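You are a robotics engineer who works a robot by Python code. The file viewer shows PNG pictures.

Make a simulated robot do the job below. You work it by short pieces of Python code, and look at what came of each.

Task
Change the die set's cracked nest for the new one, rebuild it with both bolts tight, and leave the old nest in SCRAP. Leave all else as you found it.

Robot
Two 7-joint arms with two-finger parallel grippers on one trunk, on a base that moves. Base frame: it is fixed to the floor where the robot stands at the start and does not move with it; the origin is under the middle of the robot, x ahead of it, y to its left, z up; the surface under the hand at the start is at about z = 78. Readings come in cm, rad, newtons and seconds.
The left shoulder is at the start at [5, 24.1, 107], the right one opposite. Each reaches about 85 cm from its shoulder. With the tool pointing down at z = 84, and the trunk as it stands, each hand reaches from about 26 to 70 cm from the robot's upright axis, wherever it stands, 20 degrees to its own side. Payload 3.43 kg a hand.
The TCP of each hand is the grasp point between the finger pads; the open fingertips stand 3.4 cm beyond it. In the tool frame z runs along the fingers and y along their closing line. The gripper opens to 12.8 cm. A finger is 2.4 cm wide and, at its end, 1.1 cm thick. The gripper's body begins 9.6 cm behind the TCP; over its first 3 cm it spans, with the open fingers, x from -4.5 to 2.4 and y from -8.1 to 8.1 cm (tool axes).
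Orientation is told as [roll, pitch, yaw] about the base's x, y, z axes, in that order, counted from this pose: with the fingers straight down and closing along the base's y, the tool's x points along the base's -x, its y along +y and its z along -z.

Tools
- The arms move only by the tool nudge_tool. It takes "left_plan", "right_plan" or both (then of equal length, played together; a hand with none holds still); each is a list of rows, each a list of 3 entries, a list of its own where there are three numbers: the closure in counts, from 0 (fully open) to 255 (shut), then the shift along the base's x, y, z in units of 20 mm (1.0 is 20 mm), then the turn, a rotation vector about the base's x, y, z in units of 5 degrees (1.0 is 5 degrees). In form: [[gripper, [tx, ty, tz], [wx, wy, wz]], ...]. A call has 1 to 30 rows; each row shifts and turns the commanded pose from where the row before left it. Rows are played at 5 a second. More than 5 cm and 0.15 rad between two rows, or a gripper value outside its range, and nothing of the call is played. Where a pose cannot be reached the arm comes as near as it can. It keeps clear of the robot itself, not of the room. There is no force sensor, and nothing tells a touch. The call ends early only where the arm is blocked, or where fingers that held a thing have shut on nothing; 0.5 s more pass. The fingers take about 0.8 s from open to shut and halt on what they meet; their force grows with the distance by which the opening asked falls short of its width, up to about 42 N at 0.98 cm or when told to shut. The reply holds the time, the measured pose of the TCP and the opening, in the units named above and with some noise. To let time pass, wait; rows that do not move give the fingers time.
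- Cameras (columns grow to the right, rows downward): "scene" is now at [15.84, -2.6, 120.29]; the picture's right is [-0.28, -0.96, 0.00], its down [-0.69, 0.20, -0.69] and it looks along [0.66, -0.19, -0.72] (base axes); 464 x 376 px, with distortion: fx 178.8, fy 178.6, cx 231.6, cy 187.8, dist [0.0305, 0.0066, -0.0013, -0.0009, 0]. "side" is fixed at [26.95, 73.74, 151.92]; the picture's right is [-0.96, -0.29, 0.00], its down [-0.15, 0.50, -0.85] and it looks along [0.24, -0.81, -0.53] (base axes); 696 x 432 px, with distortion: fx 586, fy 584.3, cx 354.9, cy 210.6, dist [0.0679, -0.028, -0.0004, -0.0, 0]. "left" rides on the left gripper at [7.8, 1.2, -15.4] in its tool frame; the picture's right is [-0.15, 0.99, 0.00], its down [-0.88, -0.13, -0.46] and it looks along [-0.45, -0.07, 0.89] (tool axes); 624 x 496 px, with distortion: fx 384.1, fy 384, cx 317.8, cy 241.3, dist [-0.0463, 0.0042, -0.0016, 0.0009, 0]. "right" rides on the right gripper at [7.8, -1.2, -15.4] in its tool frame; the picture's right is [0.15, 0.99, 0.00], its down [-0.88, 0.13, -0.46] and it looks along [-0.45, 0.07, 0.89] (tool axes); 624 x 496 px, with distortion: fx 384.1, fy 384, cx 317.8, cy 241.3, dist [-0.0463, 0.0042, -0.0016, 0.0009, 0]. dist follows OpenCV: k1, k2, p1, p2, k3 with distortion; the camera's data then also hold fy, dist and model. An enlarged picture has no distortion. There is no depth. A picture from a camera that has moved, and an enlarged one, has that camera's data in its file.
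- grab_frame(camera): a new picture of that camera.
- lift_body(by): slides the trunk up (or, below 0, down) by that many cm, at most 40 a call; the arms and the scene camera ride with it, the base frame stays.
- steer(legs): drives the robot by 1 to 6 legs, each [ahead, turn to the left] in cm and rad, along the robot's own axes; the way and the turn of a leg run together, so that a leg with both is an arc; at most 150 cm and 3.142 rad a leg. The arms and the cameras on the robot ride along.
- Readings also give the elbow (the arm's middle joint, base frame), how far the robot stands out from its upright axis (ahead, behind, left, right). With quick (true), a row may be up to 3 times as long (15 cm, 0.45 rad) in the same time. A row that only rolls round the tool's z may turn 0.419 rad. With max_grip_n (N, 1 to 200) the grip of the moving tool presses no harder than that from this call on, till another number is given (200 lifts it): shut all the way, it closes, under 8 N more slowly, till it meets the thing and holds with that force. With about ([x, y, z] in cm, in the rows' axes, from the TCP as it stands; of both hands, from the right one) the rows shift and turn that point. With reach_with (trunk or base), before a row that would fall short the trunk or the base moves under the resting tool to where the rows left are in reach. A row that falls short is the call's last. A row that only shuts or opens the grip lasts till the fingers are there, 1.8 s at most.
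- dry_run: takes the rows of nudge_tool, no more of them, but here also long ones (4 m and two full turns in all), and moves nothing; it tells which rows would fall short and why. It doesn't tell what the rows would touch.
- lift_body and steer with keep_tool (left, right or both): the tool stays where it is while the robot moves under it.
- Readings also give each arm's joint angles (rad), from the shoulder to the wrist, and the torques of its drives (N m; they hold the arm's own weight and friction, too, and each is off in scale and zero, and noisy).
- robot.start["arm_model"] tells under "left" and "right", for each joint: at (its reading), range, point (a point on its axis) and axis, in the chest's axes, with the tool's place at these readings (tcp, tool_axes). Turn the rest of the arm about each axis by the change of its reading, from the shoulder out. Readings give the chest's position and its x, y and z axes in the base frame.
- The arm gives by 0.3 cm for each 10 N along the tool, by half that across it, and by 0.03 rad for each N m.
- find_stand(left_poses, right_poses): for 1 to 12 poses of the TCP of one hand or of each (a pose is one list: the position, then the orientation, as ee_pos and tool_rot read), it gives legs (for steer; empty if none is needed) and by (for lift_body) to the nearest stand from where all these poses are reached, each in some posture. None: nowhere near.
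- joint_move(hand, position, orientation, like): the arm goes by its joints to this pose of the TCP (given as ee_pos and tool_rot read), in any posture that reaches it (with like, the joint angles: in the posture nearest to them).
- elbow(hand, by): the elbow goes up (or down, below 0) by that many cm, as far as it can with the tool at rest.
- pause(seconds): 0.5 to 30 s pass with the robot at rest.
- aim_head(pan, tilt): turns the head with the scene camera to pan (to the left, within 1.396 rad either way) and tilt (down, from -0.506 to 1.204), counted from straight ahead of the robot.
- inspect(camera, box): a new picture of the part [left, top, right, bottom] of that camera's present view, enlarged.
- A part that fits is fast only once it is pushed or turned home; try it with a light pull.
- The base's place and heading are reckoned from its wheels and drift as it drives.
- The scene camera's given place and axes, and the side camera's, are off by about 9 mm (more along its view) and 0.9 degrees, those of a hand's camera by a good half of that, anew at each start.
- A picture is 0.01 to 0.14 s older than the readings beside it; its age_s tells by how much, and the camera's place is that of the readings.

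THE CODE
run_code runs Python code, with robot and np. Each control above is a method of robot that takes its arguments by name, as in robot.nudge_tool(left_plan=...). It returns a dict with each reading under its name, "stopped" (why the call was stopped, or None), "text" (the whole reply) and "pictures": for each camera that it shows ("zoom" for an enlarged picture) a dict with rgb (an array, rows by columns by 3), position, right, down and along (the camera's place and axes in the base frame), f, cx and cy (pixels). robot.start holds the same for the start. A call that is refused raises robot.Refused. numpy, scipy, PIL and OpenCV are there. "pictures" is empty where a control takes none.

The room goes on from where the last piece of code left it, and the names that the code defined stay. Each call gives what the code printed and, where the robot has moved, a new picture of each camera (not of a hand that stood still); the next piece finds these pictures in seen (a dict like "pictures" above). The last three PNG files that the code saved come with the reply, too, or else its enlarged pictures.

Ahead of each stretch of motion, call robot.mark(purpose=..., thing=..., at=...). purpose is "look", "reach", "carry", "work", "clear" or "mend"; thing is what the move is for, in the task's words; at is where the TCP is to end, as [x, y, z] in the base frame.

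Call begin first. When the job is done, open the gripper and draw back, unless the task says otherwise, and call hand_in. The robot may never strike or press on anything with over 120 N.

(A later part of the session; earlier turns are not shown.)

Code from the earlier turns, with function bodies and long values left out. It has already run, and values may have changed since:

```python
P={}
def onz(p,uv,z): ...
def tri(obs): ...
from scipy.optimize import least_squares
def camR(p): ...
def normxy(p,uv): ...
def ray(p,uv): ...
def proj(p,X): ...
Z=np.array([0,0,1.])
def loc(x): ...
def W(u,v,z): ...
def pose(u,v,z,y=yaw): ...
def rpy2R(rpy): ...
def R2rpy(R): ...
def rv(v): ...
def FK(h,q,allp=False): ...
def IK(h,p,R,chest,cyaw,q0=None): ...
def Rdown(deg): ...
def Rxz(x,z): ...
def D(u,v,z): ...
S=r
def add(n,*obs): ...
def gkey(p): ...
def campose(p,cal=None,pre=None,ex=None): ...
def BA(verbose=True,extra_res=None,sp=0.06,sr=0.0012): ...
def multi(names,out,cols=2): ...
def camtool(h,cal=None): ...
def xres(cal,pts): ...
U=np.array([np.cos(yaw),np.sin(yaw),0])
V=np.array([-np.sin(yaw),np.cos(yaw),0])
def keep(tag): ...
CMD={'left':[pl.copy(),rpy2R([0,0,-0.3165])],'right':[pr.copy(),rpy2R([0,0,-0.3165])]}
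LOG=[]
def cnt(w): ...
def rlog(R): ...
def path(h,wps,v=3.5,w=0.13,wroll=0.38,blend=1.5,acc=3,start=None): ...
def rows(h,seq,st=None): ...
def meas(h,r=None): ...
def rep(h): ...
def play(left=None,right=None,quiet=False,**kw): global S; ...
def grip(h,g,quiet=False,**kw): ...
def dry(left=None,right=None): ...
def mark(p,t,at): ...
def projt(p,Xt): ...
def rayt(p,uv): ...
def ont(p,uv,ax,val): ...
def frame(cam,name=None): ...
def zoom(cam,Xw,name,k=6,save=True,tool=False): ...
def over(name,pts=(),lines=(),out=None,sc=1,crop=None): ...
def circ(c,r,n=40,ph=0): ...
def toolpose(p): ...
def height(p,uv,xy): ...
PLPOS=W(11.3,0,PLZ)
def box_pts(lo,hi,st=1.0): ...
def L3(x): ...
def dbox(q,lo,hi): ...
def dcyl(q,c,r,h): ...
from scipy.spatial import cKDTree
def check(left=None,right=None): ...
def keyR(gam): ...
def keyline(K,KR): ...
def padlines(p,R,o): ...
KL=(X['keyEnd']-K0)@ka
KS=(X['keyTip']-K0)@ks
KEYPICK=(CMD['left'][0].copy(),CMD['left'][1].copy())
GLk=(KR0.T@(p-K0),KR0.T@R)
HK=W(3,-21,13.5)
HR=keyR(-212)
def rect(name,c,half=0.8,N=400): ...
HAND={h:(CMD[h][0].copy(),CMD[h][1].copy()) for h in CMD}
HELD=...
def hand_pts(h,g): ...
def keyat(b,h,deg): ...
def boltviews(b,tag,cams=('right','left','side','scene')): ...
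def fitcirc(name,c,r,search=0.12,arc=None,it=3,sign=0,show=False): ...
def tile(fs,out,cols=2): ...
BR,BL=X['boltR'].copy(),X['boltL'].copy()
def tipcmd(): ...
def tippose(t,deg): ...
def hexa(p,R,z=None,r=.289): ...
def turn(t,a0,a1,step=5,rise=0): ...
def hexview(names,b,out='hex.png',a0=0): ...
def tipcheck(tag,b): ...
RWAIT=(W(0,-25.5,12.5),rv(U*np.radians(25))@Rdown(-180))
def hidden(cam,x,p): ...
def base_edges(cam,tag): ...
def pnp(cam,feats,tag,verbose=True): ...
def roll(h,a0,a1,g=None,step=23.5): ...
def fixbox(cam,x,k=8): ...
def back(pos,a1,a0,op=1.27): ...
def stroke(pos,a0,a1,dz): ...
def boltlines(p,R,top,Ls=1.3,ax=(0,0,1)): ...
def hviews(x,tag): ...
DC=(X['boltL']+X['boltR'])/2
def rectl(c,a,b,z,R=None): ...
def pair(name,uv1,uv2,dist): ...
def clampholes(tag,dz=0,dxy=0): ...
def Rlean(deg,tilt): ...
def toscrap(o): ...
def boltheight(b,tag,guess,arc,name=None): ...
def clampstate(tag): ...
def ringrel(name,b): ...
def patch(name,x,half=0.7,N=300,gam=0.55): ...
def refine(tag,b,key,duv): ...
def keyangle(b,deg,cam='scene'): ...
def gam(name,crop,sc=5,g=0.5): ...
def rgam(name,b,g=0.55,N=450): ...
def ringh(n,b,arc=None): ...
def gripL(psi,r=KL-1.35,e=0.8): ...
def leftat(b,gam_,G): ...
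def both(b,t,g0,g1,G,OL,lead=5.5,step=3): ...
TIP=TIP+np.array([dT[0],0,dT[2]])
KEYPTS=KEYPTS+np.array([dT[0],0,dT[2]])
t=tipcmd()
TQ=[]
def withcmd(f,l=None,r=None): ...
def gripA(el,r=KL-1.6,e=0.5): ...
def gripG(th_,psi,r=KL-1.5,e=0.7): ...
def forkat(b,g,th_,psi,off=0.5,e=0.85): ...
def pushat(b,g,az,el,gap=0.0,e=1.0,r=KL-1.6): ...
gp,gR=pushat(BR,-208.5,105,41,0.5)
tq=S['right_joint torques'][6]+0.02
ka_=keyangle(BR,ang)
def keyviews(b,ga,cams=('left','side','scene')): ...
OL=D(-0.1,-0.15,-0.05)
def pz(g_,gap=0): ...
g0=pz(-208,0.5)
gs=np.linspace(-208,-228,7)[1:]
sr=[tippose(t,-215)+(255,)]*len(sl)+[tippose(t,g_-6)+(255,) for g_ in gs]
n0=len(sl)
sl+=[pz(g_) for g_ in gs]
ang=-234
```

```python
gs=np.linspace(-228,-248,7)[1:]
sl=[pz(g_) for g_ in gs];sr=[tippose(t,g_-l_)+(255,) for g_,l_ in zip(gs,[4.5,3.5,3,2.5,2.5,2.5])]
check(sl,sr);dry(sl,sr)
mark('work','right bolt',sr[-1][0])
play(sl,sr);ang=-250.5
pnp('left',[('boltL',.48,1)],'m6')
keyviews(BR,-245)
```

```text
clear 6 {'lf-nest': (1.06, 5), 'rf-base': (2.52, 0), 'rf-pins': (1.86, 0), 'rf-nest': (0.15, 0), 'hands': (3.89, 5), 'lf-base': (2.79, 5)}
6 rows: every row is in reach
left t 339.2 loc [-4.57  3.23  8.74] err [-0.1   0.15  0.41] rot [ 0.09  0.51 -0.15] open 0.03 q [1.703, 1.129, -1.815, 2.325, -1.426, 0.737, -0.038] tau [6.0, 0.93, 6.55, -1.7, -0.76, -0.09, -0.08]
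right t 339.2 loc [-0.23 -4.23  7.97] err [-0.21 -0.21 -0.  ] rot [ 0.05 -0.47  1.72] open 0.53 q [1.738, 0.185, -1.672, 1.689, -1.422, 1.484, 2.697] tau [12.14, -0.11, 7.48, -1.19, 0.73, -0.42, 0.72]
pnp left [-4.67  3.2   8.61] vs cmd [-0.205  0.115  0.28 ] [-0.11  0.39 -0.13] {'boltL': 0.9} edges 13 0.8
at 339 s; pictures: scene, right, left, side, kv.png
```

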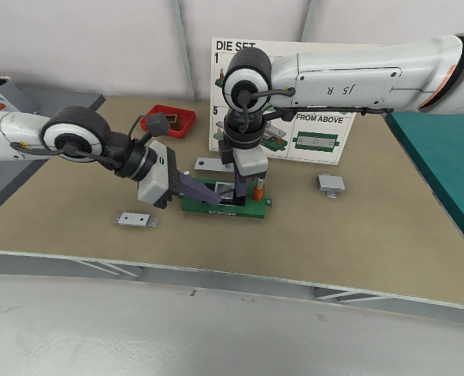

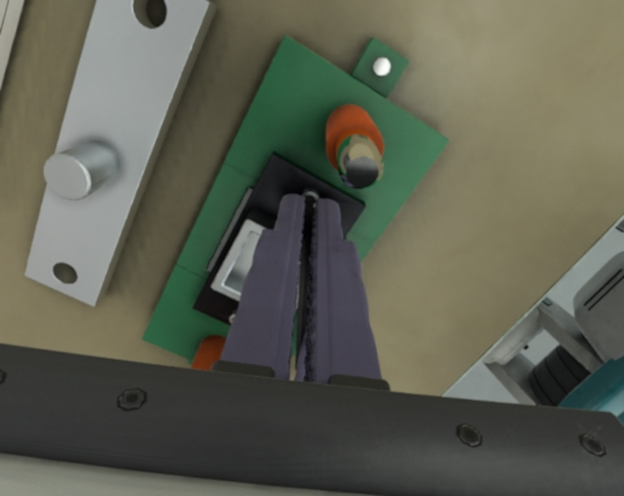

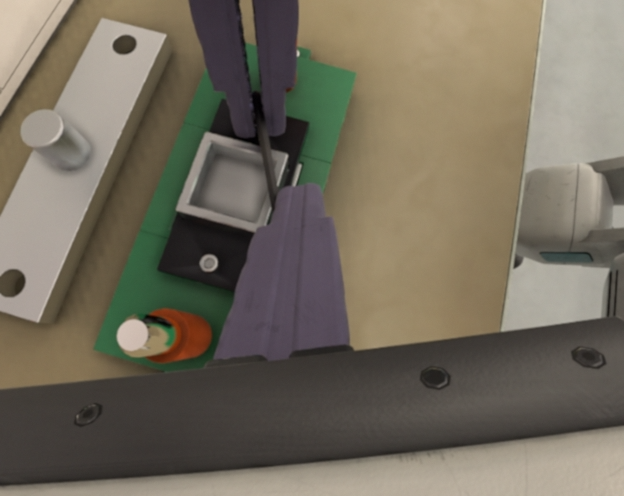

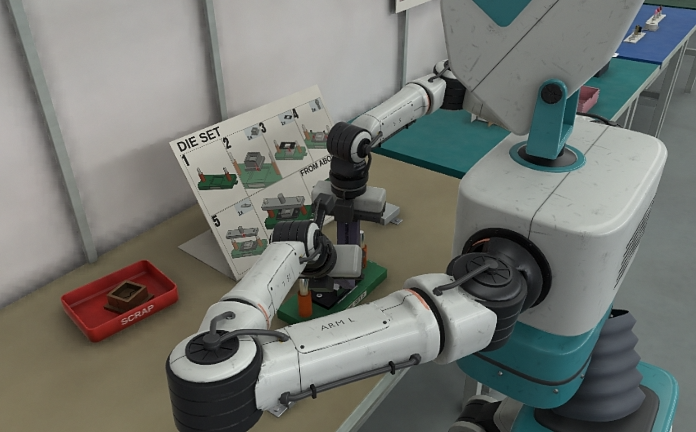

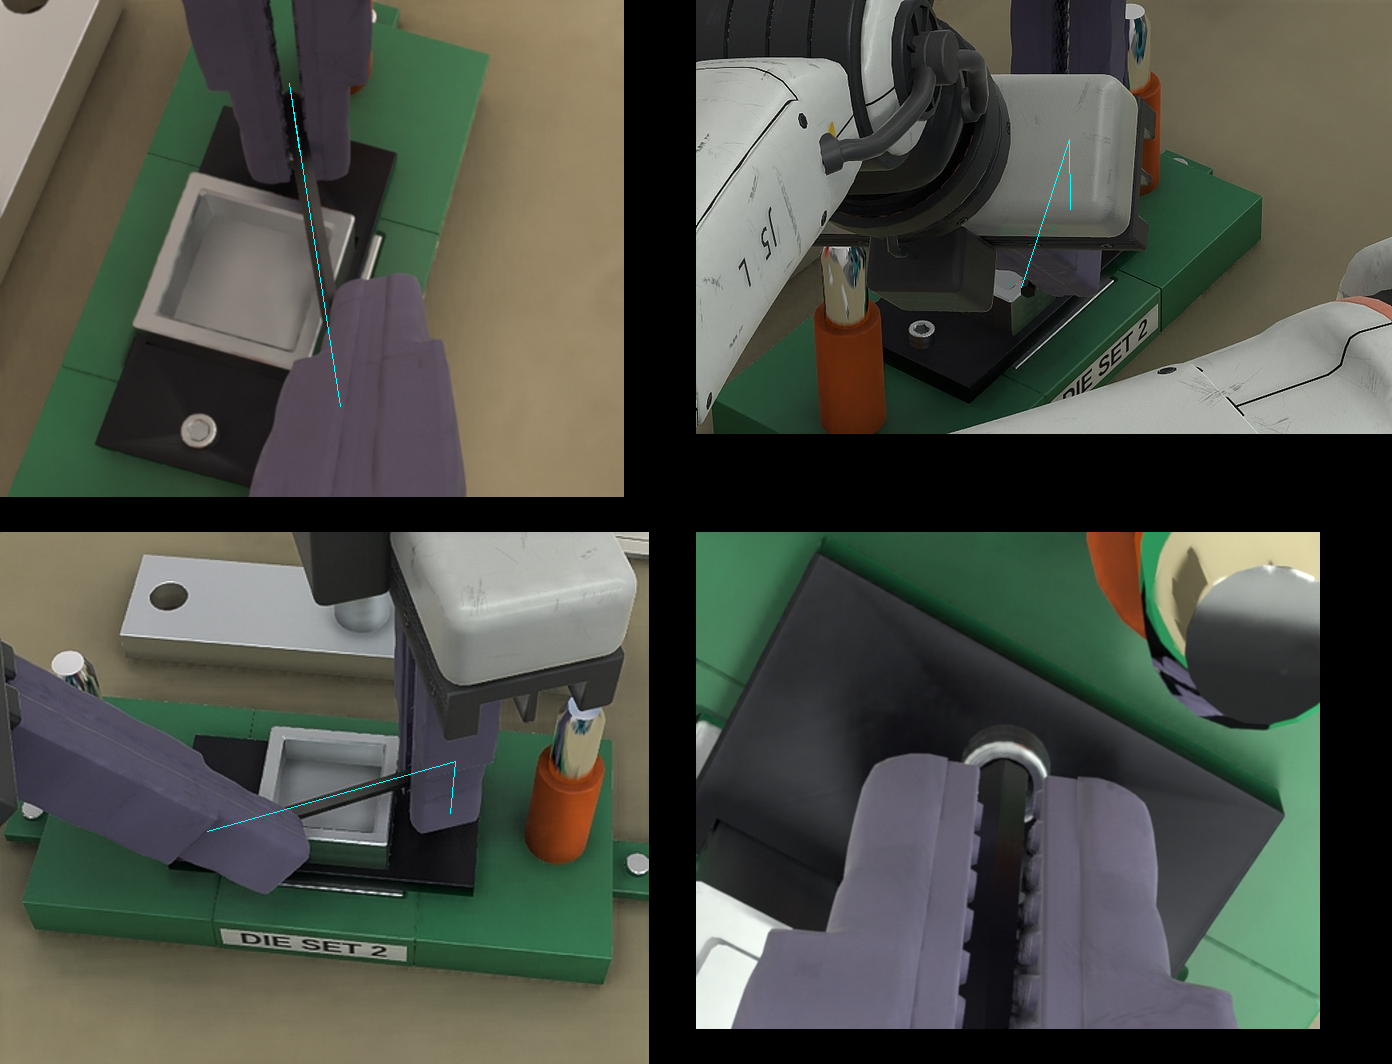

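```python
zoom('left',BL,'hl',8,False);zoom('scene',BL,'hs',10,False);zoom('side',BL,'hd',10,False)
hexview(['hl','hd','hs'],BL,a0=45)
print(loc(HK),[np.round([x@U,x@V,x[2]],3) for x in HR.T]);print({h:loc(HAND[h][0]) for h in HAND},loc(KEYPICK[0]),loc(PLPOS),loc(RWAIT) if len(RWAIT)==3 else (loc(RWAIT[0]),RWAIT[1]))
for i in range(0,14):
    c_,s_=LOG[i];print(i,s_['t'],{h:(loc(c_[h][0]),loc(np.array(s_[h+'_ee_pos'])),s_[h+'_opening']) for h in c_},s_['left_joint angles'])
print([k for k in P][:120])
```

```text
[  3.  -21.   13.5] [array([ 0.,  0., -1.]), array([-0.848,  0.53 , -0.   ]), array([ 0.53 ,  0.848, -0.   ])]
{'left': array([ -3.  , -14.56,  14.86]), 'right': array([  2.66, -20.49,  15.48])} [  5.14 -23.87   4.22] [11.3  -0.    5.31] (array([  0. , -25.5,  12.5]), array([[ 0.948, -0.288,  0.134],
       [-0.318, -0.859,  0.401],
       [ 0.   , -0.423, -0.906]]))
0 4.6 {'left': (array([ 0.  ,  0.  , 12.25]), array([ 0.01,  0.02, 12.35]), 3.97), 'right': (array([ -8.39, -25.63,  21.29]), array([ -8.38, -25.62,  21.29]), 12.77)} [1.667, 0.419, -1.454, 1.831, -1.447, 1.7, -1.723]
1 5.3 {'left': (array([ 0.  ,  0.  , 12.25]), array([ 0.01,  0.01, 12.35]), 2.43), 'right': (array([ -8.39, -25.63,  21.29]), array([ -8.37, -25.62,  21.3 ]), 12.77)} [1.667, 0.419, -1.454, 1.831, -1.447, 1.7, -1.723]
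2 7.0 {'left': (array([ 0. ,  0. , 16.8]), array([ 0.07,  0.03, 16.8 ]), 2.43), 'right': (array([ -8.39, -25.63,  21.29]), array([ -8.28, -25.57,  21.13]), 12.77)} [1.737, 0.407, -1.395, 1.787, -1.367, 1.773, -1.733]
3 9.4 {'left': (array([11.3 , -0.  ,  5.31]), array([11.48, -0.01,  5.24]), 2.43), 'right': (array([ -8.39, -25.63,  21.29]), array([ -8.28, -25.57,  21.13]), 12.77)} [1.546, 0.288, -1.531, 1.353, -1.604, 1.599, -2.084]
4 10.1 {'left': (array([11.3 , -0.  ,  5.31]), array([11.31, -0.  ,  5.36]), 4.02), 'right': (array([ -8.39, -25.63,  21.29]), array([ -8.31, -25.58,  21.12]), 12.77)} [1.546, 0.288, -1.531, 1.356, -1.602, 1.599, -2.082]
5 14.2 {'left': (array([  4.4 , -23.04,   5.71]), array([  4.55, -22.97,   5.84]), 1.75), 'right': (array([ -3., -41.,  19.]), array([ -2.96, -41.06,  18.85]), 2.57)} [1.456, -0.031, -1.588, 1.674, -2.246, 1.281, 0.112]
6 15.4 {'left': (array([  5.14, -23.87,   4.22]), array([  5.18, -23.96,   4.34]), 1.46), 'right': (array([ -3., -41.,  19.]), array([ -2.96, -41.05,  18.85]), 2.57)} [1.431, -0.059, -1.611, 1.614, -2.267, 1.248, 0.098]
7 16.2 {'left': (array([  5.14, -23.87,   4.22]), array([  5.19, -23.96,   4.34]), 0.38), 'right': (array([ -3., -41.,  19.]), array([ -2.96, -41.05,  18.85]), 2.57)} [1.431, -0.058, -1.611, 1.614, -2.269, 1.248, 0.099]
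8 21.3 {'left': (array([ -3.  , -14.56,  14.86]), array([ -3.02, -14.46,  15.01]), 0.38), 'right': (array([  2.34, -20.59,  18.4 ]), array([  2.34, -20.38,  18.31]), 1.95)} [0.969, 0.471, -0.944, 1.944, -1.461, 1.077, 0.827]
9 22.5 {'left': (array([ -3.  , -14.56,  14.86]), array([ -3.01, -14.45,  15.  ]), 0.38), 'right': (array([  2.57, -20.64,  15.48]), array([  2.69, -20.67,  15.29]), 1.52)} [0.969, 0.471, -0.944, 1.944, -1.461, 1.077, 0.829]
10 23.3 {'left': (array([ -3.  , -14.56,  14.86]), array([ -3.04, -14.47,  15.  ]), 0.38), 'right': (array([  2.66, -20.49,  15.48]), array([  2.69, -20.5 ,  15.2 ]), 0.43)} [0.969, 0.471, -0.944, 1.944, -1.461, 1.079, 0.829]
11 23.9 {'left': (array([ -3.  , -14.56,  14.86]), array([ -3.03, -14.47,  15.01]), 1.8), 'right': (array([  2.66, -20.49,  15.48]), array([  2.68, -20.51,  15.2 ]), 0.43)} [0.969, 0.471, -0.944, 1.944, -1.461, 1.079, 0.827]
12 30.2 {'left': (array([-6., 26., 14.]), array([-5.84, 26.17, 13.98]), 2.11), 'right': (array([-0.27, -4.19,  9.28]), array([-0.35, -4.07,  9.07]), 0.43)} [1.522, 1.297, -1.196, 2.18, -1.391, 1.847, -2.939]
13 31.3 {'left': (array([-6., 26., 14.]), array([-5.85, 26.17, 13.97]), 2.11), 'right': (array([-0.14, -4.22,  8.58]), array([-0.38, -4.2 ,  8.28]), 0.43)} [1.522, 1.299, -1.196, 2.18, -1.389, 1.845, -2.939]
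['L0a', 'R0a', 'R0b', 'S0a', 'S0b', 'L0b', 'D0a', 'D0b', 'D0c', 'S0c', 'S0d', 'D0d', 'S0e', 'st_scene', 'st_side', 'st_left', 'st_right', 'R0c', 'S0f', 'D0e', 't1', 'L1a', 'L1b', 'R1a', 'S1a', 'S1b', 'R1b', 'D1a', 'S1c', 'S1d', 'Lf1', 'Lf2', 'Rf1', 'Rf2', 't2', 'Dt1', 'Dt2', 'v1_scene', 'v1_right', 'v1_left', 'v1_side', 'L2a', 'L2b', 'L2c', 'L3b', 'L3c', 'L4b', 'L4c', 'S4', 'L5', 'S5', 'D5', 'L6', 'L7', 'S7', 'D7', 'L7b', 'L8', 'L8b', 'D8', 'R9', 'L9', 'S9', 'D9', 'v9_scene', 'v9_right', 'v9_left', 'v9_side', 'R9b', 'R9c', 'R9d', 'L9b', 'D9b', 'R10', 'L10', 'R11', 'R12', 'L12', 'right13', 'left13', 'side13', 'scene13', 'v13_scene', 'v13_right', 'v13_left', 'v13_side', 'R13L', 'R13p', 'R13t', 'L13h', 'L13n', 'right14boltR', 'right14boltL', 'right14pinR', 'right14tabR', 'right14', 'side14', 'right15boltR', 'right15boltL', 'right15pinR', 'right15tabR', 'right15', 'side15', 'right16', 'side16', 'right17', 'side17', 'right18', 'side18', 'right19boltR', 'right19pinR', 'right19tabR', 'right19boltL', 'right19', 'side19', 'right20boltL', 'right20boltR', 'right20pinL', 'right20tabL', 'right20']
at 339 s; pictures: hex.png
```

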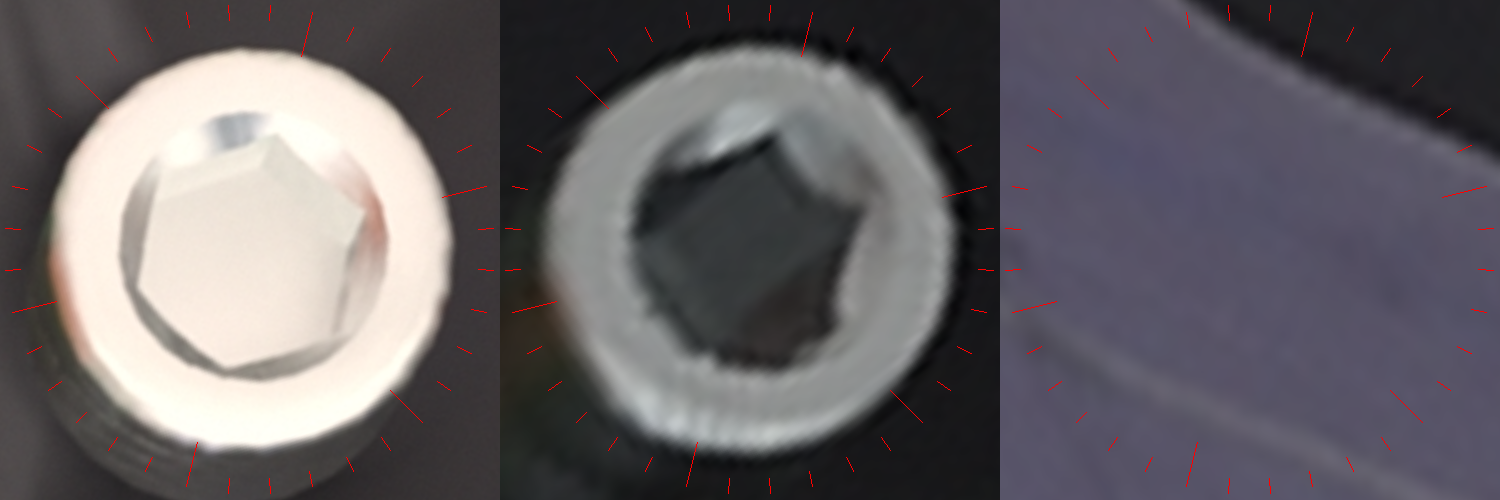

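```python
for n_,pp_ in P.items():
    if pp_.get('cam')=='side' and pp_['f']>2000:
        out=[]
        for nm,b_ in(('L',BL),('R',BR)):
            u_,v_=proj(n_,b_)
            if 30<u_<pp_['rgb'].shape[1]-30 and 30<v_<pp_['rgb'].shape[0]-30:
                try:
                    c_,r_,uv_,q_=fitcirc(n_,b_,.48,sign=1)
                    dz=(uv_-proj(n_,b_))[1]/(proj(n_,b_+Z)-proj(n_,b_))[1]
                    if q_>0.6 and abs(r_-.48)<.04: out.append((nm,round(dz,3),round(r_,3),round(q_,2)))
                except Exception as e: pass
        if out: print(n_,round(pp_['f']),out)
```

```text
D0a 2315 [('L', np.float64(0.037), np.float64(0.485), 0.61)]
D9b 4100 [('L', np.float64(0.033), np.float64(0.484), 0.71)]
side13 4687 [('R', np.float64(0.007), np.float64(0.479), 0.64)]
side14 4687 [('R', np.float64(-0.009), np.float64(0.485), 0.79)]
side17 4687 [('R', np.float64(-0.072), np.float64(0.495), 0.68)]
side18 4687 [('R', np.float64(0.024), np.float64(0.49), 0.83)]
side20 4696 [('L', np.float64(0.005), np.float64(0.481), 0.75)]
side21 4696 [('L', np.float64(0.003), np.float64(0.481), 0.68)]
side22 4696 [('L', np.float64(0.051), np.float64(0.485), 0.78)]
side26 4696 [('L', np.float64(0.232), np.float64(0.516), 0.74)]
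d65 4687 [('R', np.float64(-0.192), np.float64(0.451), 0.65)]
d78 4696 [('L', np.float64(0.054), np.float64(0.492), 0.65)]
side85 4696 [('L', np.float64(0.009), np.float64(0.485), 0.71)]
side86 4696 [('L', np.float64(0.002), np.float64(0.484), 0.75)]
side87 4696 [('L', np.float64(0.0), np.float64(0.483), 0.86)]
side89 4696 [('L', np.float64(-0.012), np.float64(0.476), 0.93)]
side90 4696 [('L', np.float64(-0.034), np.float64(0.457), 0.69)]
side91 4696 [('L', np.float64(-0.231), np.float64(0.46), 0.62)]
sp3 4692 [('R', np.float64(0.011), np.float64(0.481), 0.65)]
sidem1 4687 [('R', np.float64(-0.009), np.float64(0.486), 0.76)]
ks 4692 [('R', np.float64(0.003), np.float64(0.488), 0.68)]
sidem2 4687 [('R', np.float64(-0.009), np.float64(0.487), 0.74)]
sidem3 4687 [('R', np.float64(-0.013), np.float64(0.485), 0.76)]
sidem4 4687 [('R', np.float64(-0.019), np.float64(0.482), 0.74)]
hd 5836 [('L', np.float64(0.004), np.float64(0.486), 0.78)]
at 339 s; pictures: none, as the robot has not moved
```

```python
lp_,lR_=CMD['left'];g1=pz(-246,0.6)
hp,hR=HK+HR@GLk[0],HR@GLk[1]
sl=[g1]+path('left',[(g1[0]-g1[1][:,2]*3.0+D(-1,0,0),g1[1],255,2),(W(-7,5,16),g1[1],cnt(1.6)),(W(-6,-3,18),rv(.6*rlog(hR@g1[1].T))@g1[1],cnt(1.6)),(hp-hR[:,2]*5,hR,cnt(1.6),2.5),(hp-hR[:,2]*2,hR,cnt(1.6),1.5)],start=g1)
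sr=turn(t,-250.5,-241,4.8)+[tippose(t+Z*z_,-241)+(255,) for z_ in(0.05,0.3,0.8,1.7)]
tH=HK-Z*KS
sr+=path('right',[tippose(t+Z*8.3,-228)+(255,3),tippose(W(1,-10,12.3),-220)+(255,3),tippose(tH,-212)+(255,3)],start=sr[-1])
HELD['right']=KEYPTS;check(sl[2:],sr[2:]);check(sl[6:],sr[6:]);HELD.pop('right');check(sl,sr);dry(sl,sr);print(len(sl),len(sr))
for i in range(len(sl)):
    a_=sl[i];b_=sr[min(i,len(sr)-1)];f_,bb=hand_pts('left',a_[2])
    print(i,round(cKDTree(np.r_[f_,bb]@a_[1].T+a_[0]).query(KEYPTS@b_[1].T+b_[0])[0].min(),2),end='; ')
```

```text
clear 14 {'rf-base': (1.07, 0), 'rf-pins': (1.59, 7), 'rf-nest': (0.2, 0), 'hands': (0.09, 10)}
clear 10 {'rf-pins': (1.59, 3), 'rf-nest': (2.15, 0), 'hands': (0.09, 6)}
clear 16 {'lf-base': (2.92, 0), 'lf-nest': (1.81, 0), 'rf-base': (2.52, 0), 'rf-pins': (1.91, 6), 'rf-nest': (0.15, 0), 'hands': (0.57, 9)}
16 rows: every row is in reach
16 16
0 0.9; 1 0.31; 2 0.78; 3 2.2; 4 4.13; 5 4.36; 6 4.08; 7 2.97; 8 1.55; 9 0.33; 10 0.15; 11 0.09; 12 0.09; 13 0.11; 14 0.58; 15 0.94;
at 339 s; pictures: scene, side
```

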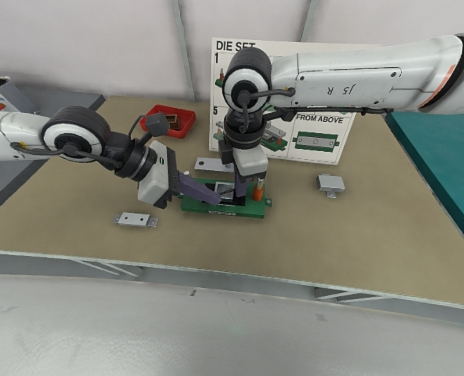

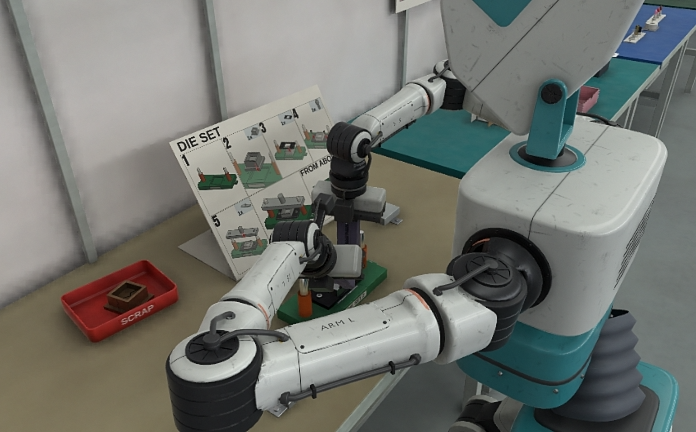

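```python
g1=pz(-244.5,0.7)
sl=[g1]+path('left',[(g1[0]-g1[1][:,2]*3.0+D(-1,0,0),g1[1],255,1.5),(W(-8,6,16),g1[1],cnt(1.6),1.0),(W(-6.5,-3,18),rv(.6*rlog(hR@g1[1].T))@g1[1],cnt(1.6),2.3),(hp-hR[:,2]*5,hR,cnt(1.6),2.5),(hp-hR[:,2]*2,hR,cnt(1.6),1.5)],start=g1)
dd=[]
for i in range(len(sl)):
    a_=sl[i];b_=sr[min(i,len(sr)-1)];f_,bb=hand_pts('left',a_[2])
    dd.append(round(cKDTree(np.r_[f_,bb]@a_[1].T+a_[0]).query(KEYPTS@b_[1].T+b_[0])[0].min(),2))
print(dd);check(sl,sr);dry(sl,sr)
if min(dd[3:-3])>1.5:
    mark('clear','right bolt',sr[5][0])
    play(sl[:6],sr[:6])
    mark('carry','hex key',sr[-1][0])
    play(sl[6:],sr[6:])
    pr_=frame('right');p,R=toolpose(pr_)
    KR=np.stack([R[:,2],-R[:,0],np.cross(R[:,2],-R[:,0])],1);K=p+R@TIP-KR[:,0]*KS
    pl_,Rl_=toolpose(frame('left'))
    for c_ in('left','scene'):
        zoom(c_,K+KR@[1,4.5,0],c_+'k',{'left':2,'side':5,'scene':5}[c_],False)
        over(c_+'k',[],[proj(c_+'k',keyline(K,KR))]+[proj(c_+'k',l) for l in padlines(pl_,Rl_,S['left_opening'])],sc=1.6)
    zoom('scene',BL,'hs2',10,False);zoom('side',BL,'hd2',10,False);zoom('scene',BR,'hsR2',10,False);zoom('side',BR,'hdR2',10,False)
    hexview(['hd2','hs2','hdR2','hsR2'],BL,a0=45) if False else None
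```

```text
[np.float64(1.03), np.float64(0.64), np.float64(0.98), np.float64(1.3), np.float64(1.65), np.float64(1.76), np.float64(1.73), np.float64(0.74), np.float64(1.17), np.float64(2.45), np.float64(3.24), np.float64(4.02), np.float64(5.08), np.float64(6.13), np.float64(6.61), np.float64(5.77), np.float64(4.09), np.float64(2.57), np.float64(1.37), np.float64(0.94)]
clear 20 {'lf-base': (2.97, 0), 'lf-nest': (2.06, 0), 'rf-base': (2.52, 0), 'rf-pins': (1.91, 6), 'rf-nest': (0.15, 0), 'hands': (3.94, 0)}
20 rows: every row is in reach
at 339 s; pictures: scene, side
```

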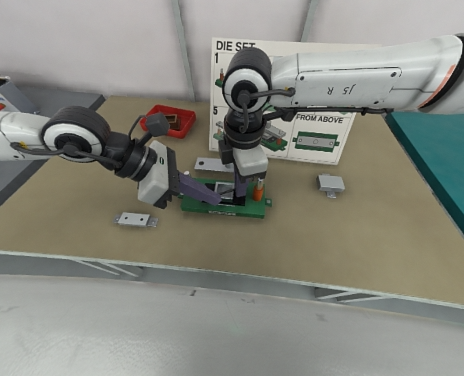

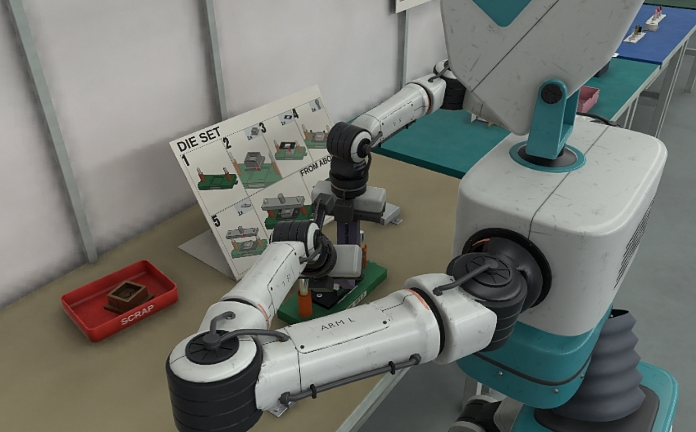

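```python
sl=[g1]+path('left',[(g1[0]-g1[1][:,2]*3.5+D(-1.3,0,0),g1[1],255,1.8),(W(-9,6.5,15),g1[1],cnt(1.6),0.9),(W(-6.5,-3,18),rv(.6*rlog(hR@g1[1].T))@g1[1],cnt(1.6),2.3),(hp-hR[:,2]*5,hR,cnt(1.6),2.5),(hp-hR[:,2]*2,hR,cnt(1.6),1.5)],start=g1)
sr=turn(t,-250.5,-241,4.8)+[tippose(t+Z*z_,-241)+(255,) for z_ in(0.05,0.3,0.8,1.7)]
sr+=path('right',[tippose(t+Z*8.3,-238)+(255,3),tippose(W(1,-10,12.3),-228)+(255,3),tippose(tH,-212)+(255,3)],start=sr[-1])
dd=[]
for i in range(len(sl)):
    a_=sl[i];b_=sr[min(i,len(sr)-1)];f_,bb=hand_pts('left',a_[2])
    dd.append(float(round(cKDTree(np.r_[f_,bb]@a_[1].T+a_[0]).query(KEYPTS@b_[1].T+b_[0])[0].min(),2)))
print(dd);check(sl,sr);dry(sl,sr)
if min(dd[3:-3])>1.5:
    mark('clear','right bolt',sr[5][0])
    play(sl[:6],sr[:6])
    mark('carry','hex key',sr[-1][0])
    play(sl[6:],sr[6:])
    pr_=frame('right');p,R=toolpose(pr_)
    KR=np.stack([R[:,2],-R[:,0],np.cross(R[:,2],-R[:,0])],1);K=p+R@TIP-KR[:,0]*KS
    pl_,Rl_=toolpose(frame('left'))
    for c_ in('left','scene'):
        zoom(c_,K+KR@[1,4.5,0],c_+'k',{'left':2,'side':5,'scene':5}[c_],False)
        over(c_+'k',[],[proj(c_+'k',keyline(K,KR))]+[proj(c_+'k',l) for l in padlines(pl_,Rl_,S['left_opening'])],sc=1.6)
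    zoom('scene',BL,'hs2',10,False);zoom('side',BL,'hd2',10,False);zoom('scene',BR,'hsR2',10,False);zoom('side',BR,'hdR2',10,False)
```

```text
[1.03, 0.66, 1.13, 1.69, 2.18, 2.24, 2.24, 1.49, 2.02, 2.74, 3.09, 3.63, 4.54, 5.67, 6.34, 5.63, 3.99, 2.51, 1.36, 0.94]
clear 20 {'lf-base': (2.97, 0), 'lf-nest': (2.06, 0), 'rf-base': (2.52, 0), 'rf-pins': (1.93, 5), 'rf-nest': (0.15, 0), 'hands': (3.94, 0)}
20 rows: every row is in reach
at 339 s; pictures: scene, side
```

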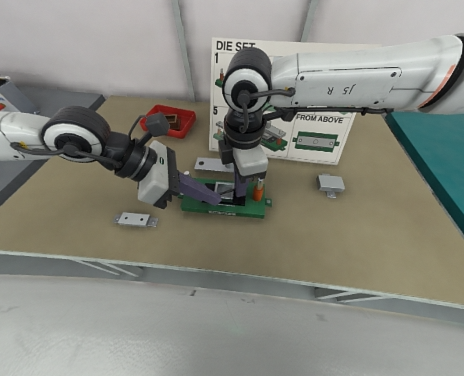

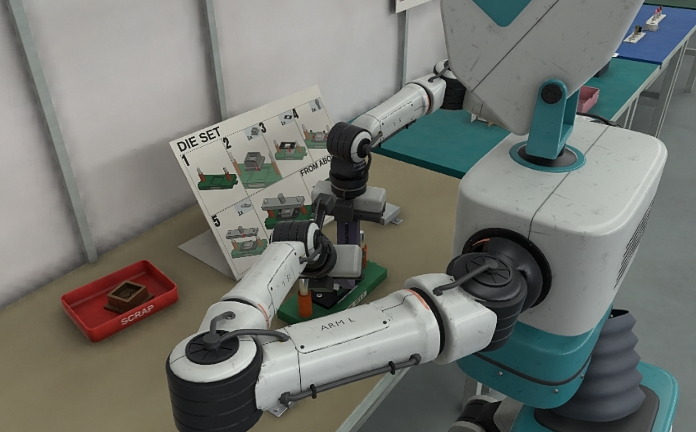

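```python
mark('clear','right bolt',sr[5][0])
play(sl[:6],sr[:6])
mark('carry','hex key',sr[-1][0])
play(sl[6:],sr[6:])
pr_=frame('right');p,R=toolpose(pr_)
KR=np.stack([R[:,2],-R[:,0],np.cross(R[:,2],-R[:,0])],1);K=p+R@TIP-KR[:,0]*KS
pl_,Rl_=toolpose(frame('left'))
for c_ in('left','scene'):
    zoom(c_,K+KR@[1,4.5,0],c_+'k',{'left':2,'side':5,'scene':5}[c_],False)
    over(c_+'k',[],[proj(c_+'k',keyline(K,KR))]+[proj(c_+'k',l) for l in padlines(pl_,Rl_,S['left_opening'])],sc=1.6)
zoom('scene',BL,'hs2',10,False);zoom('side',BL,'hd2',10,False);zoom('scene',BR,'hsR2',10,False);zoom('side',BR,'hdR2',10,False);
hexview(['hd','hd2','hs2'],BL,a0=45)
```

```text
left t 341.0 loc [-7.78  5.72 12.71] err [0.15 0.23 0.08] rot [ 0.08 -0.02 -0.16] open 0.6 q [1.784, 1.304, -1.733, 2.449, -1.295, 0.848, 0.002] tau [5.16, -1.76, 7.24, -0.4, 0.14, -0.65, -0.04]
right t 341.0 loc [-0.23 -4.13  9.46] err [-0.12 -0.07 -0.21] rot [-0.07 -0.11  0.13] open 0.39 q [1.758, 0.183, -1.641, 1.681, -1.396, 1.518, 2.559] tau [13.69, 0.48, 7.38, -0.95, -0.05, 0.0, -0.03]
left t 344.2 loc [ -2.71 -12.79  15.86] err [0.01 0.03 0.06] rot [-0.17  0.05  0.13] open 1.52 q [1.632, 0.667, -1.714, 1.957, -0.766, 0.564, 0.436] tau [9.68, -0.15, 9.98, 0.39, 0.25, -0.6, -0.01]
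right t 344.2 loc [  2.3  -20.62  14.69] err [-0.16  0.04 -0.16] rot [-0.19  0.12  0.01] open 0.39 q [1.778, 0.668, -1.527, 1.859, -1.363, 1.691, 1.773] tau [13.29, -0.14, 7.33, -0.87, 0.0, 0.03, -0.04]
at 344 s; pictures: scene, right, left, side, leftk.png, scenek.png, hex.png
```

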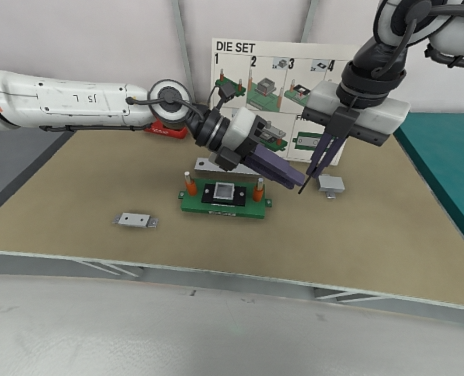

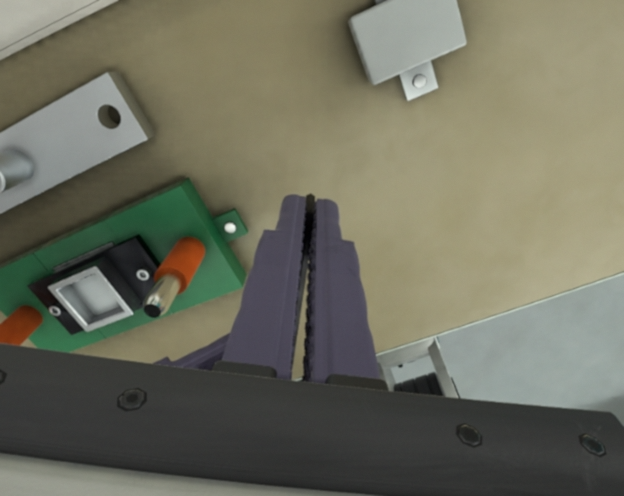

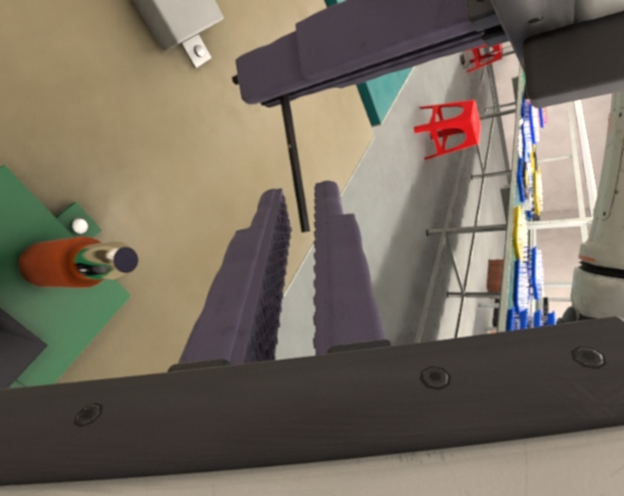

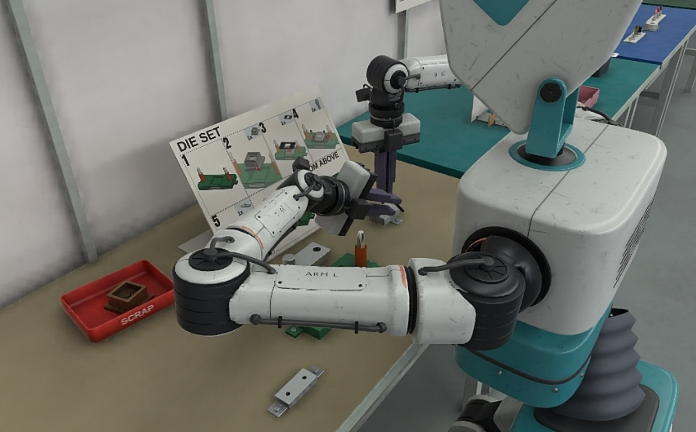

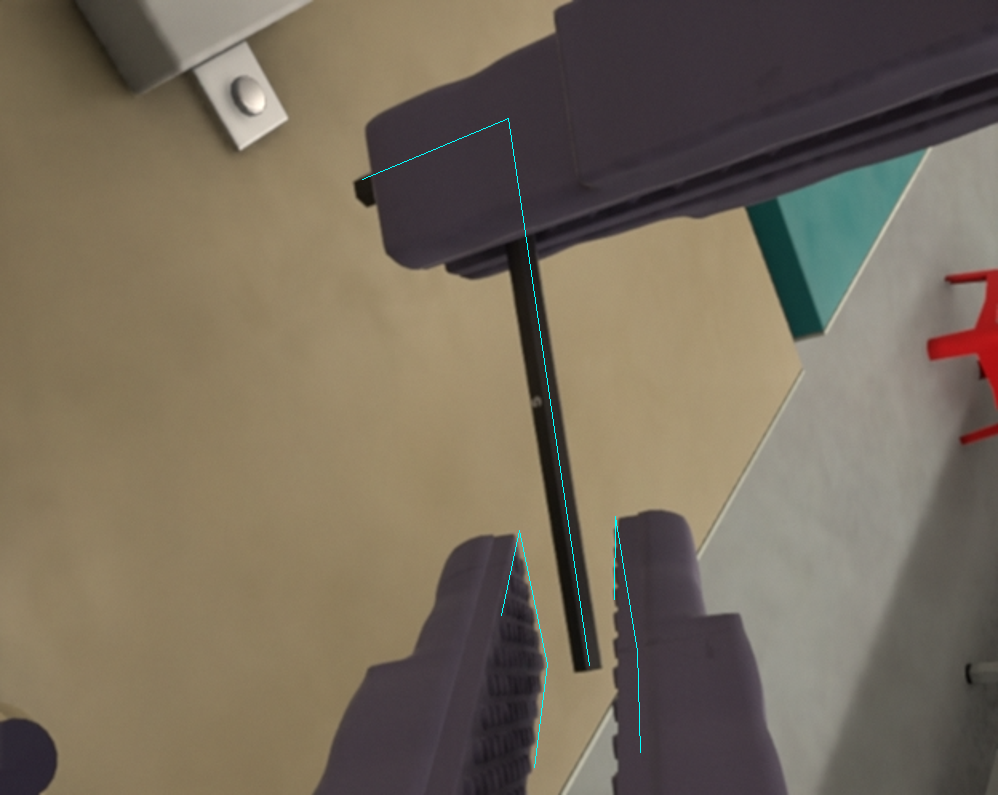

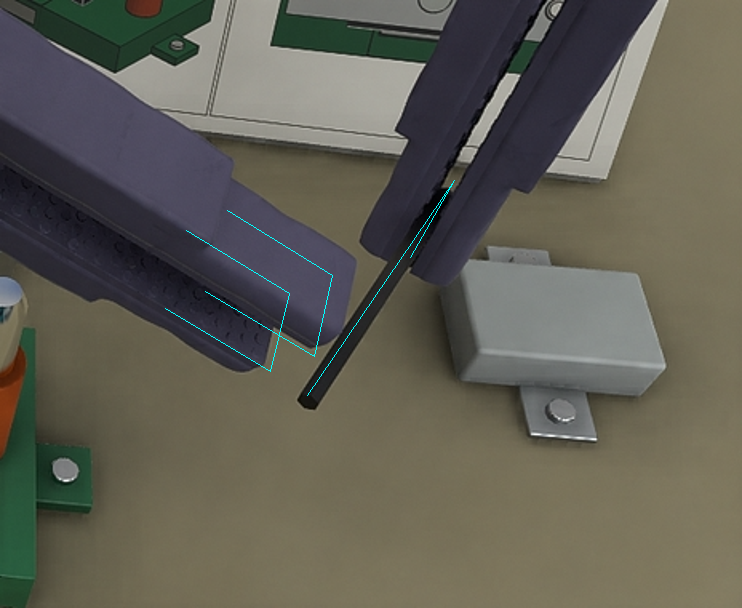

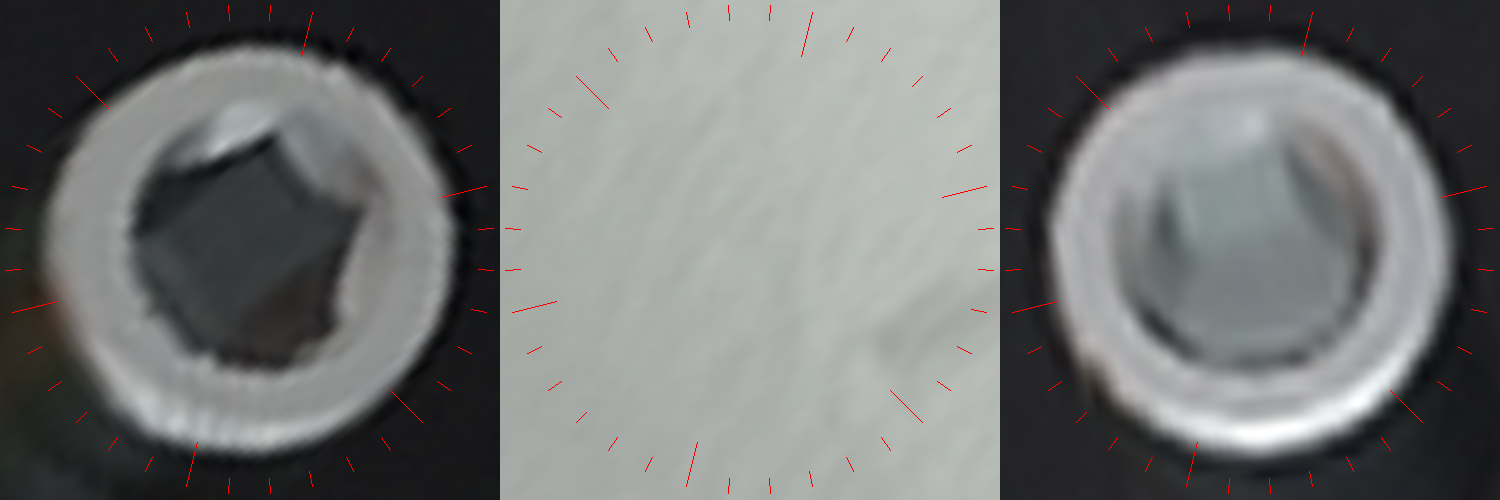

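```python
pnp('right',[('boltL',.48,1),('boltR',.48,1)],'m7')
zoom('right',BL,'hrL',10,False);zoom('right',BR,'hrR',10,False)
hexview(['hl','hrL'],BL,out='hexL.png',a0=48.5);hexview(['hrR','hsR2'],BR,out='hexR.png',a0=3)
zoom('scene',DC+Z*1,'die',5,False);over('die',sc=2.4)
```

```text
pnp right [  2.29 -20.54  14.71] vs cmd [-0.18   0.129 -0.142] [-0.13 -0.07 -0.02] {'boltL': 0.7, 'boltR': 0.6, 'pinR': 0.0, 'tabL': 20.2, 'tabR': 1.6} edges 20 0.9
at 344 s; pictures: hexL.png, hexR.png, die.png
```

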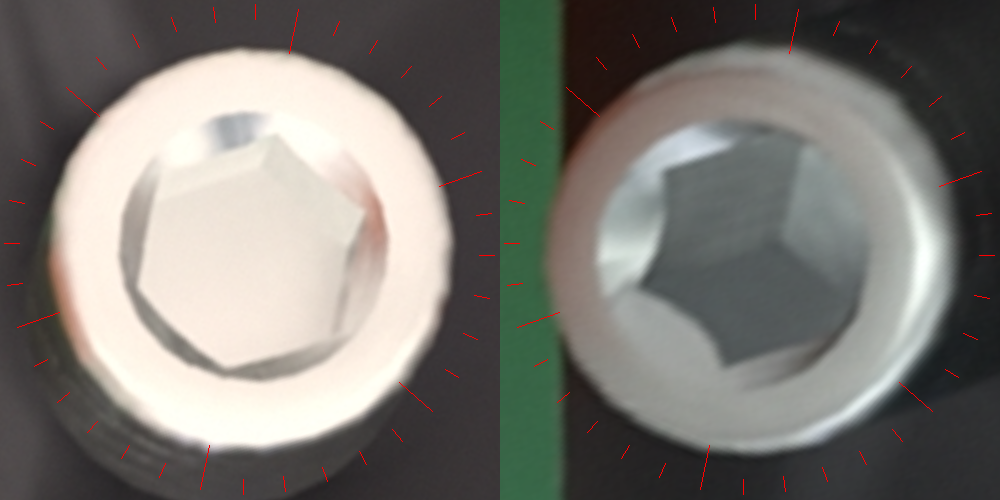

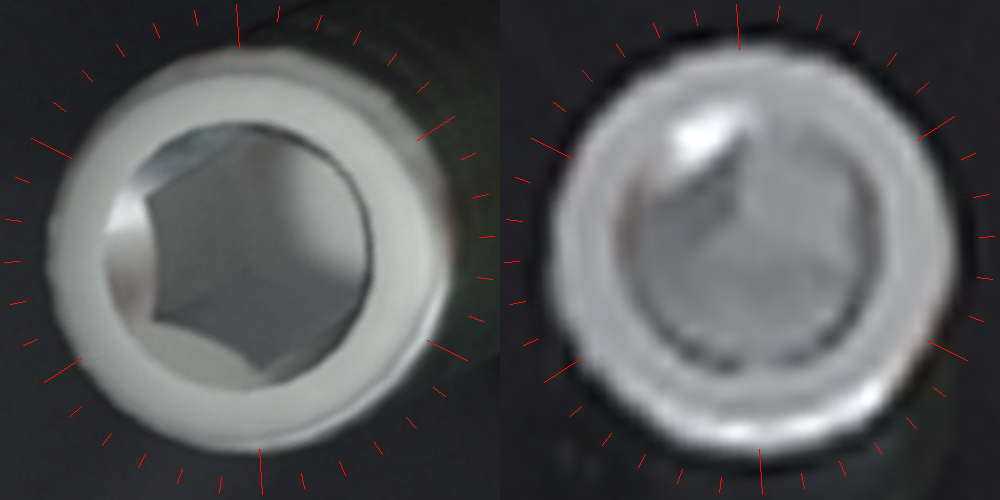

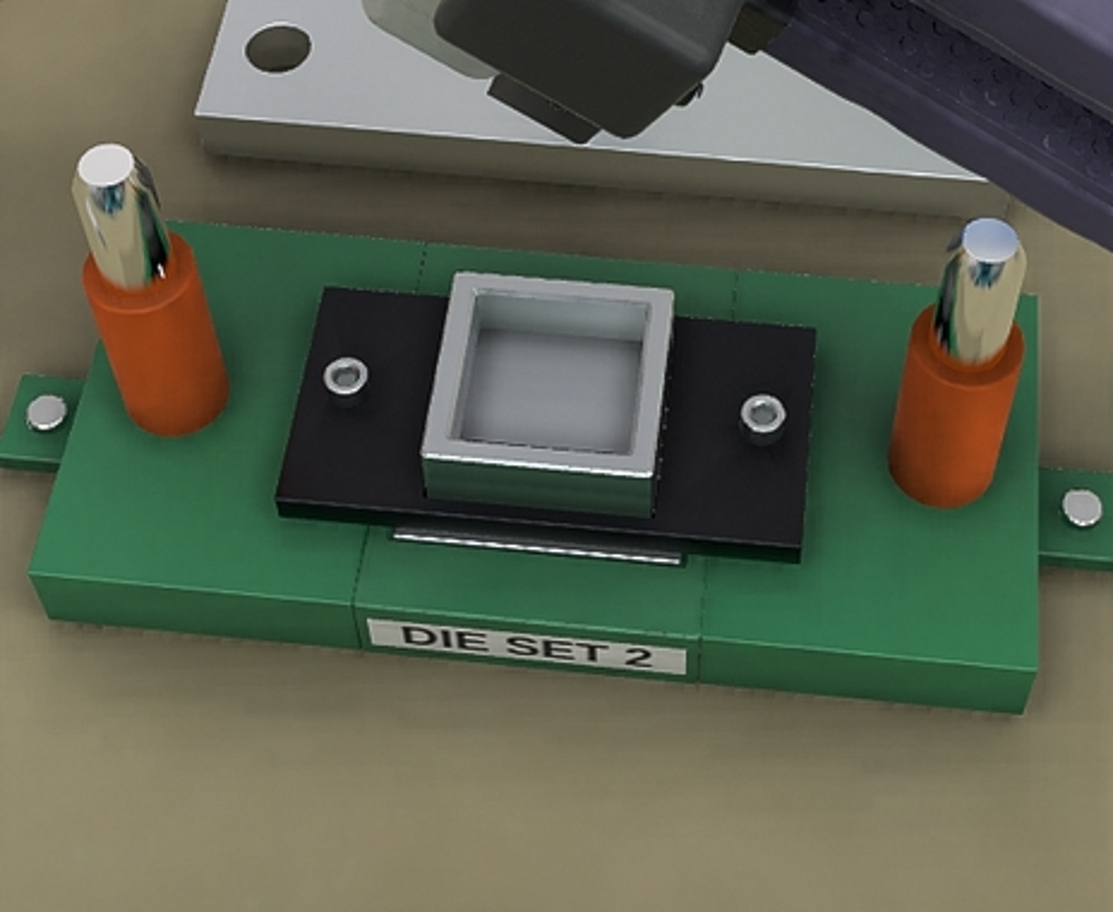

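```python
p,R=toolpose(frame('right'))
KR=np.stack([R[:,2],-R[:,0],np.cross(R[:,2],-R[:,0])],1);K=p+R@TIP-KR[:,0]*KS
obs=[('leftk',[0,KL,0],np.array([587,668])/1.6),('scenek',[0,KL,0],np.array([307,403])/1.6)]
so=least_squares(lambda d:np.r_[np.concatenate([proj(n_,K+KR@q_+d)-uv_ for n_,q_,uv_ in obs]),d*5],np.zeros(3));print(KR.T@so.x,so.fun)
K2=K+so.x
err=pl_-CMD['left'][0]
tgt=K2+KR@GLk[0]-err+hR[:,2]*0.12;print('tgt-hp in tool',hR.T@(tgt-hp))
mark('reach','hex key',tgt)
play(left=path('left',[(tgt,hR,cnt(1.5),1.2)],blend=1));grip('left',255)
zoom('left',K2+KR@[0,7.5,0],'lk',4);zoom('scene',K2+KR@[0,6.5,0],'sk',6)
```

```text
[ 0.111  0.107 -0.097] [-0.26   0.375  0.509 -0.537 -0.714  0.103 -0.554]
tgt-hp in tool [-0.235 -0.163  0.137]
left t 345.4 loc [ -3.16 -14.38  14.78] err [0.04 0.17 0.17] rot [-0.19 -0.01  0.01] open 1.52 q [1.625, 0.616, -1.742, 1.951, -0.794, 0.511, 0.457] tau [10.31, 0.03, 10.13, 0.42, 0.27, -0.55, -0.02]
left t 346.1 loc [ -3.14 -14.37  14.77] err [0.05 0.19 0.16] rot [-0.05  0.08  0.09] open 0.38 q [1.625, 0.616, -1.742, 1.951, -0.794, 0.511, 0.459] tau [10.38, -0.64, 10.11, 0.41, 0.27, -0.53, -0.06]
at 346 s; pictures: scene, left, side, lk.png, sk.png
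```

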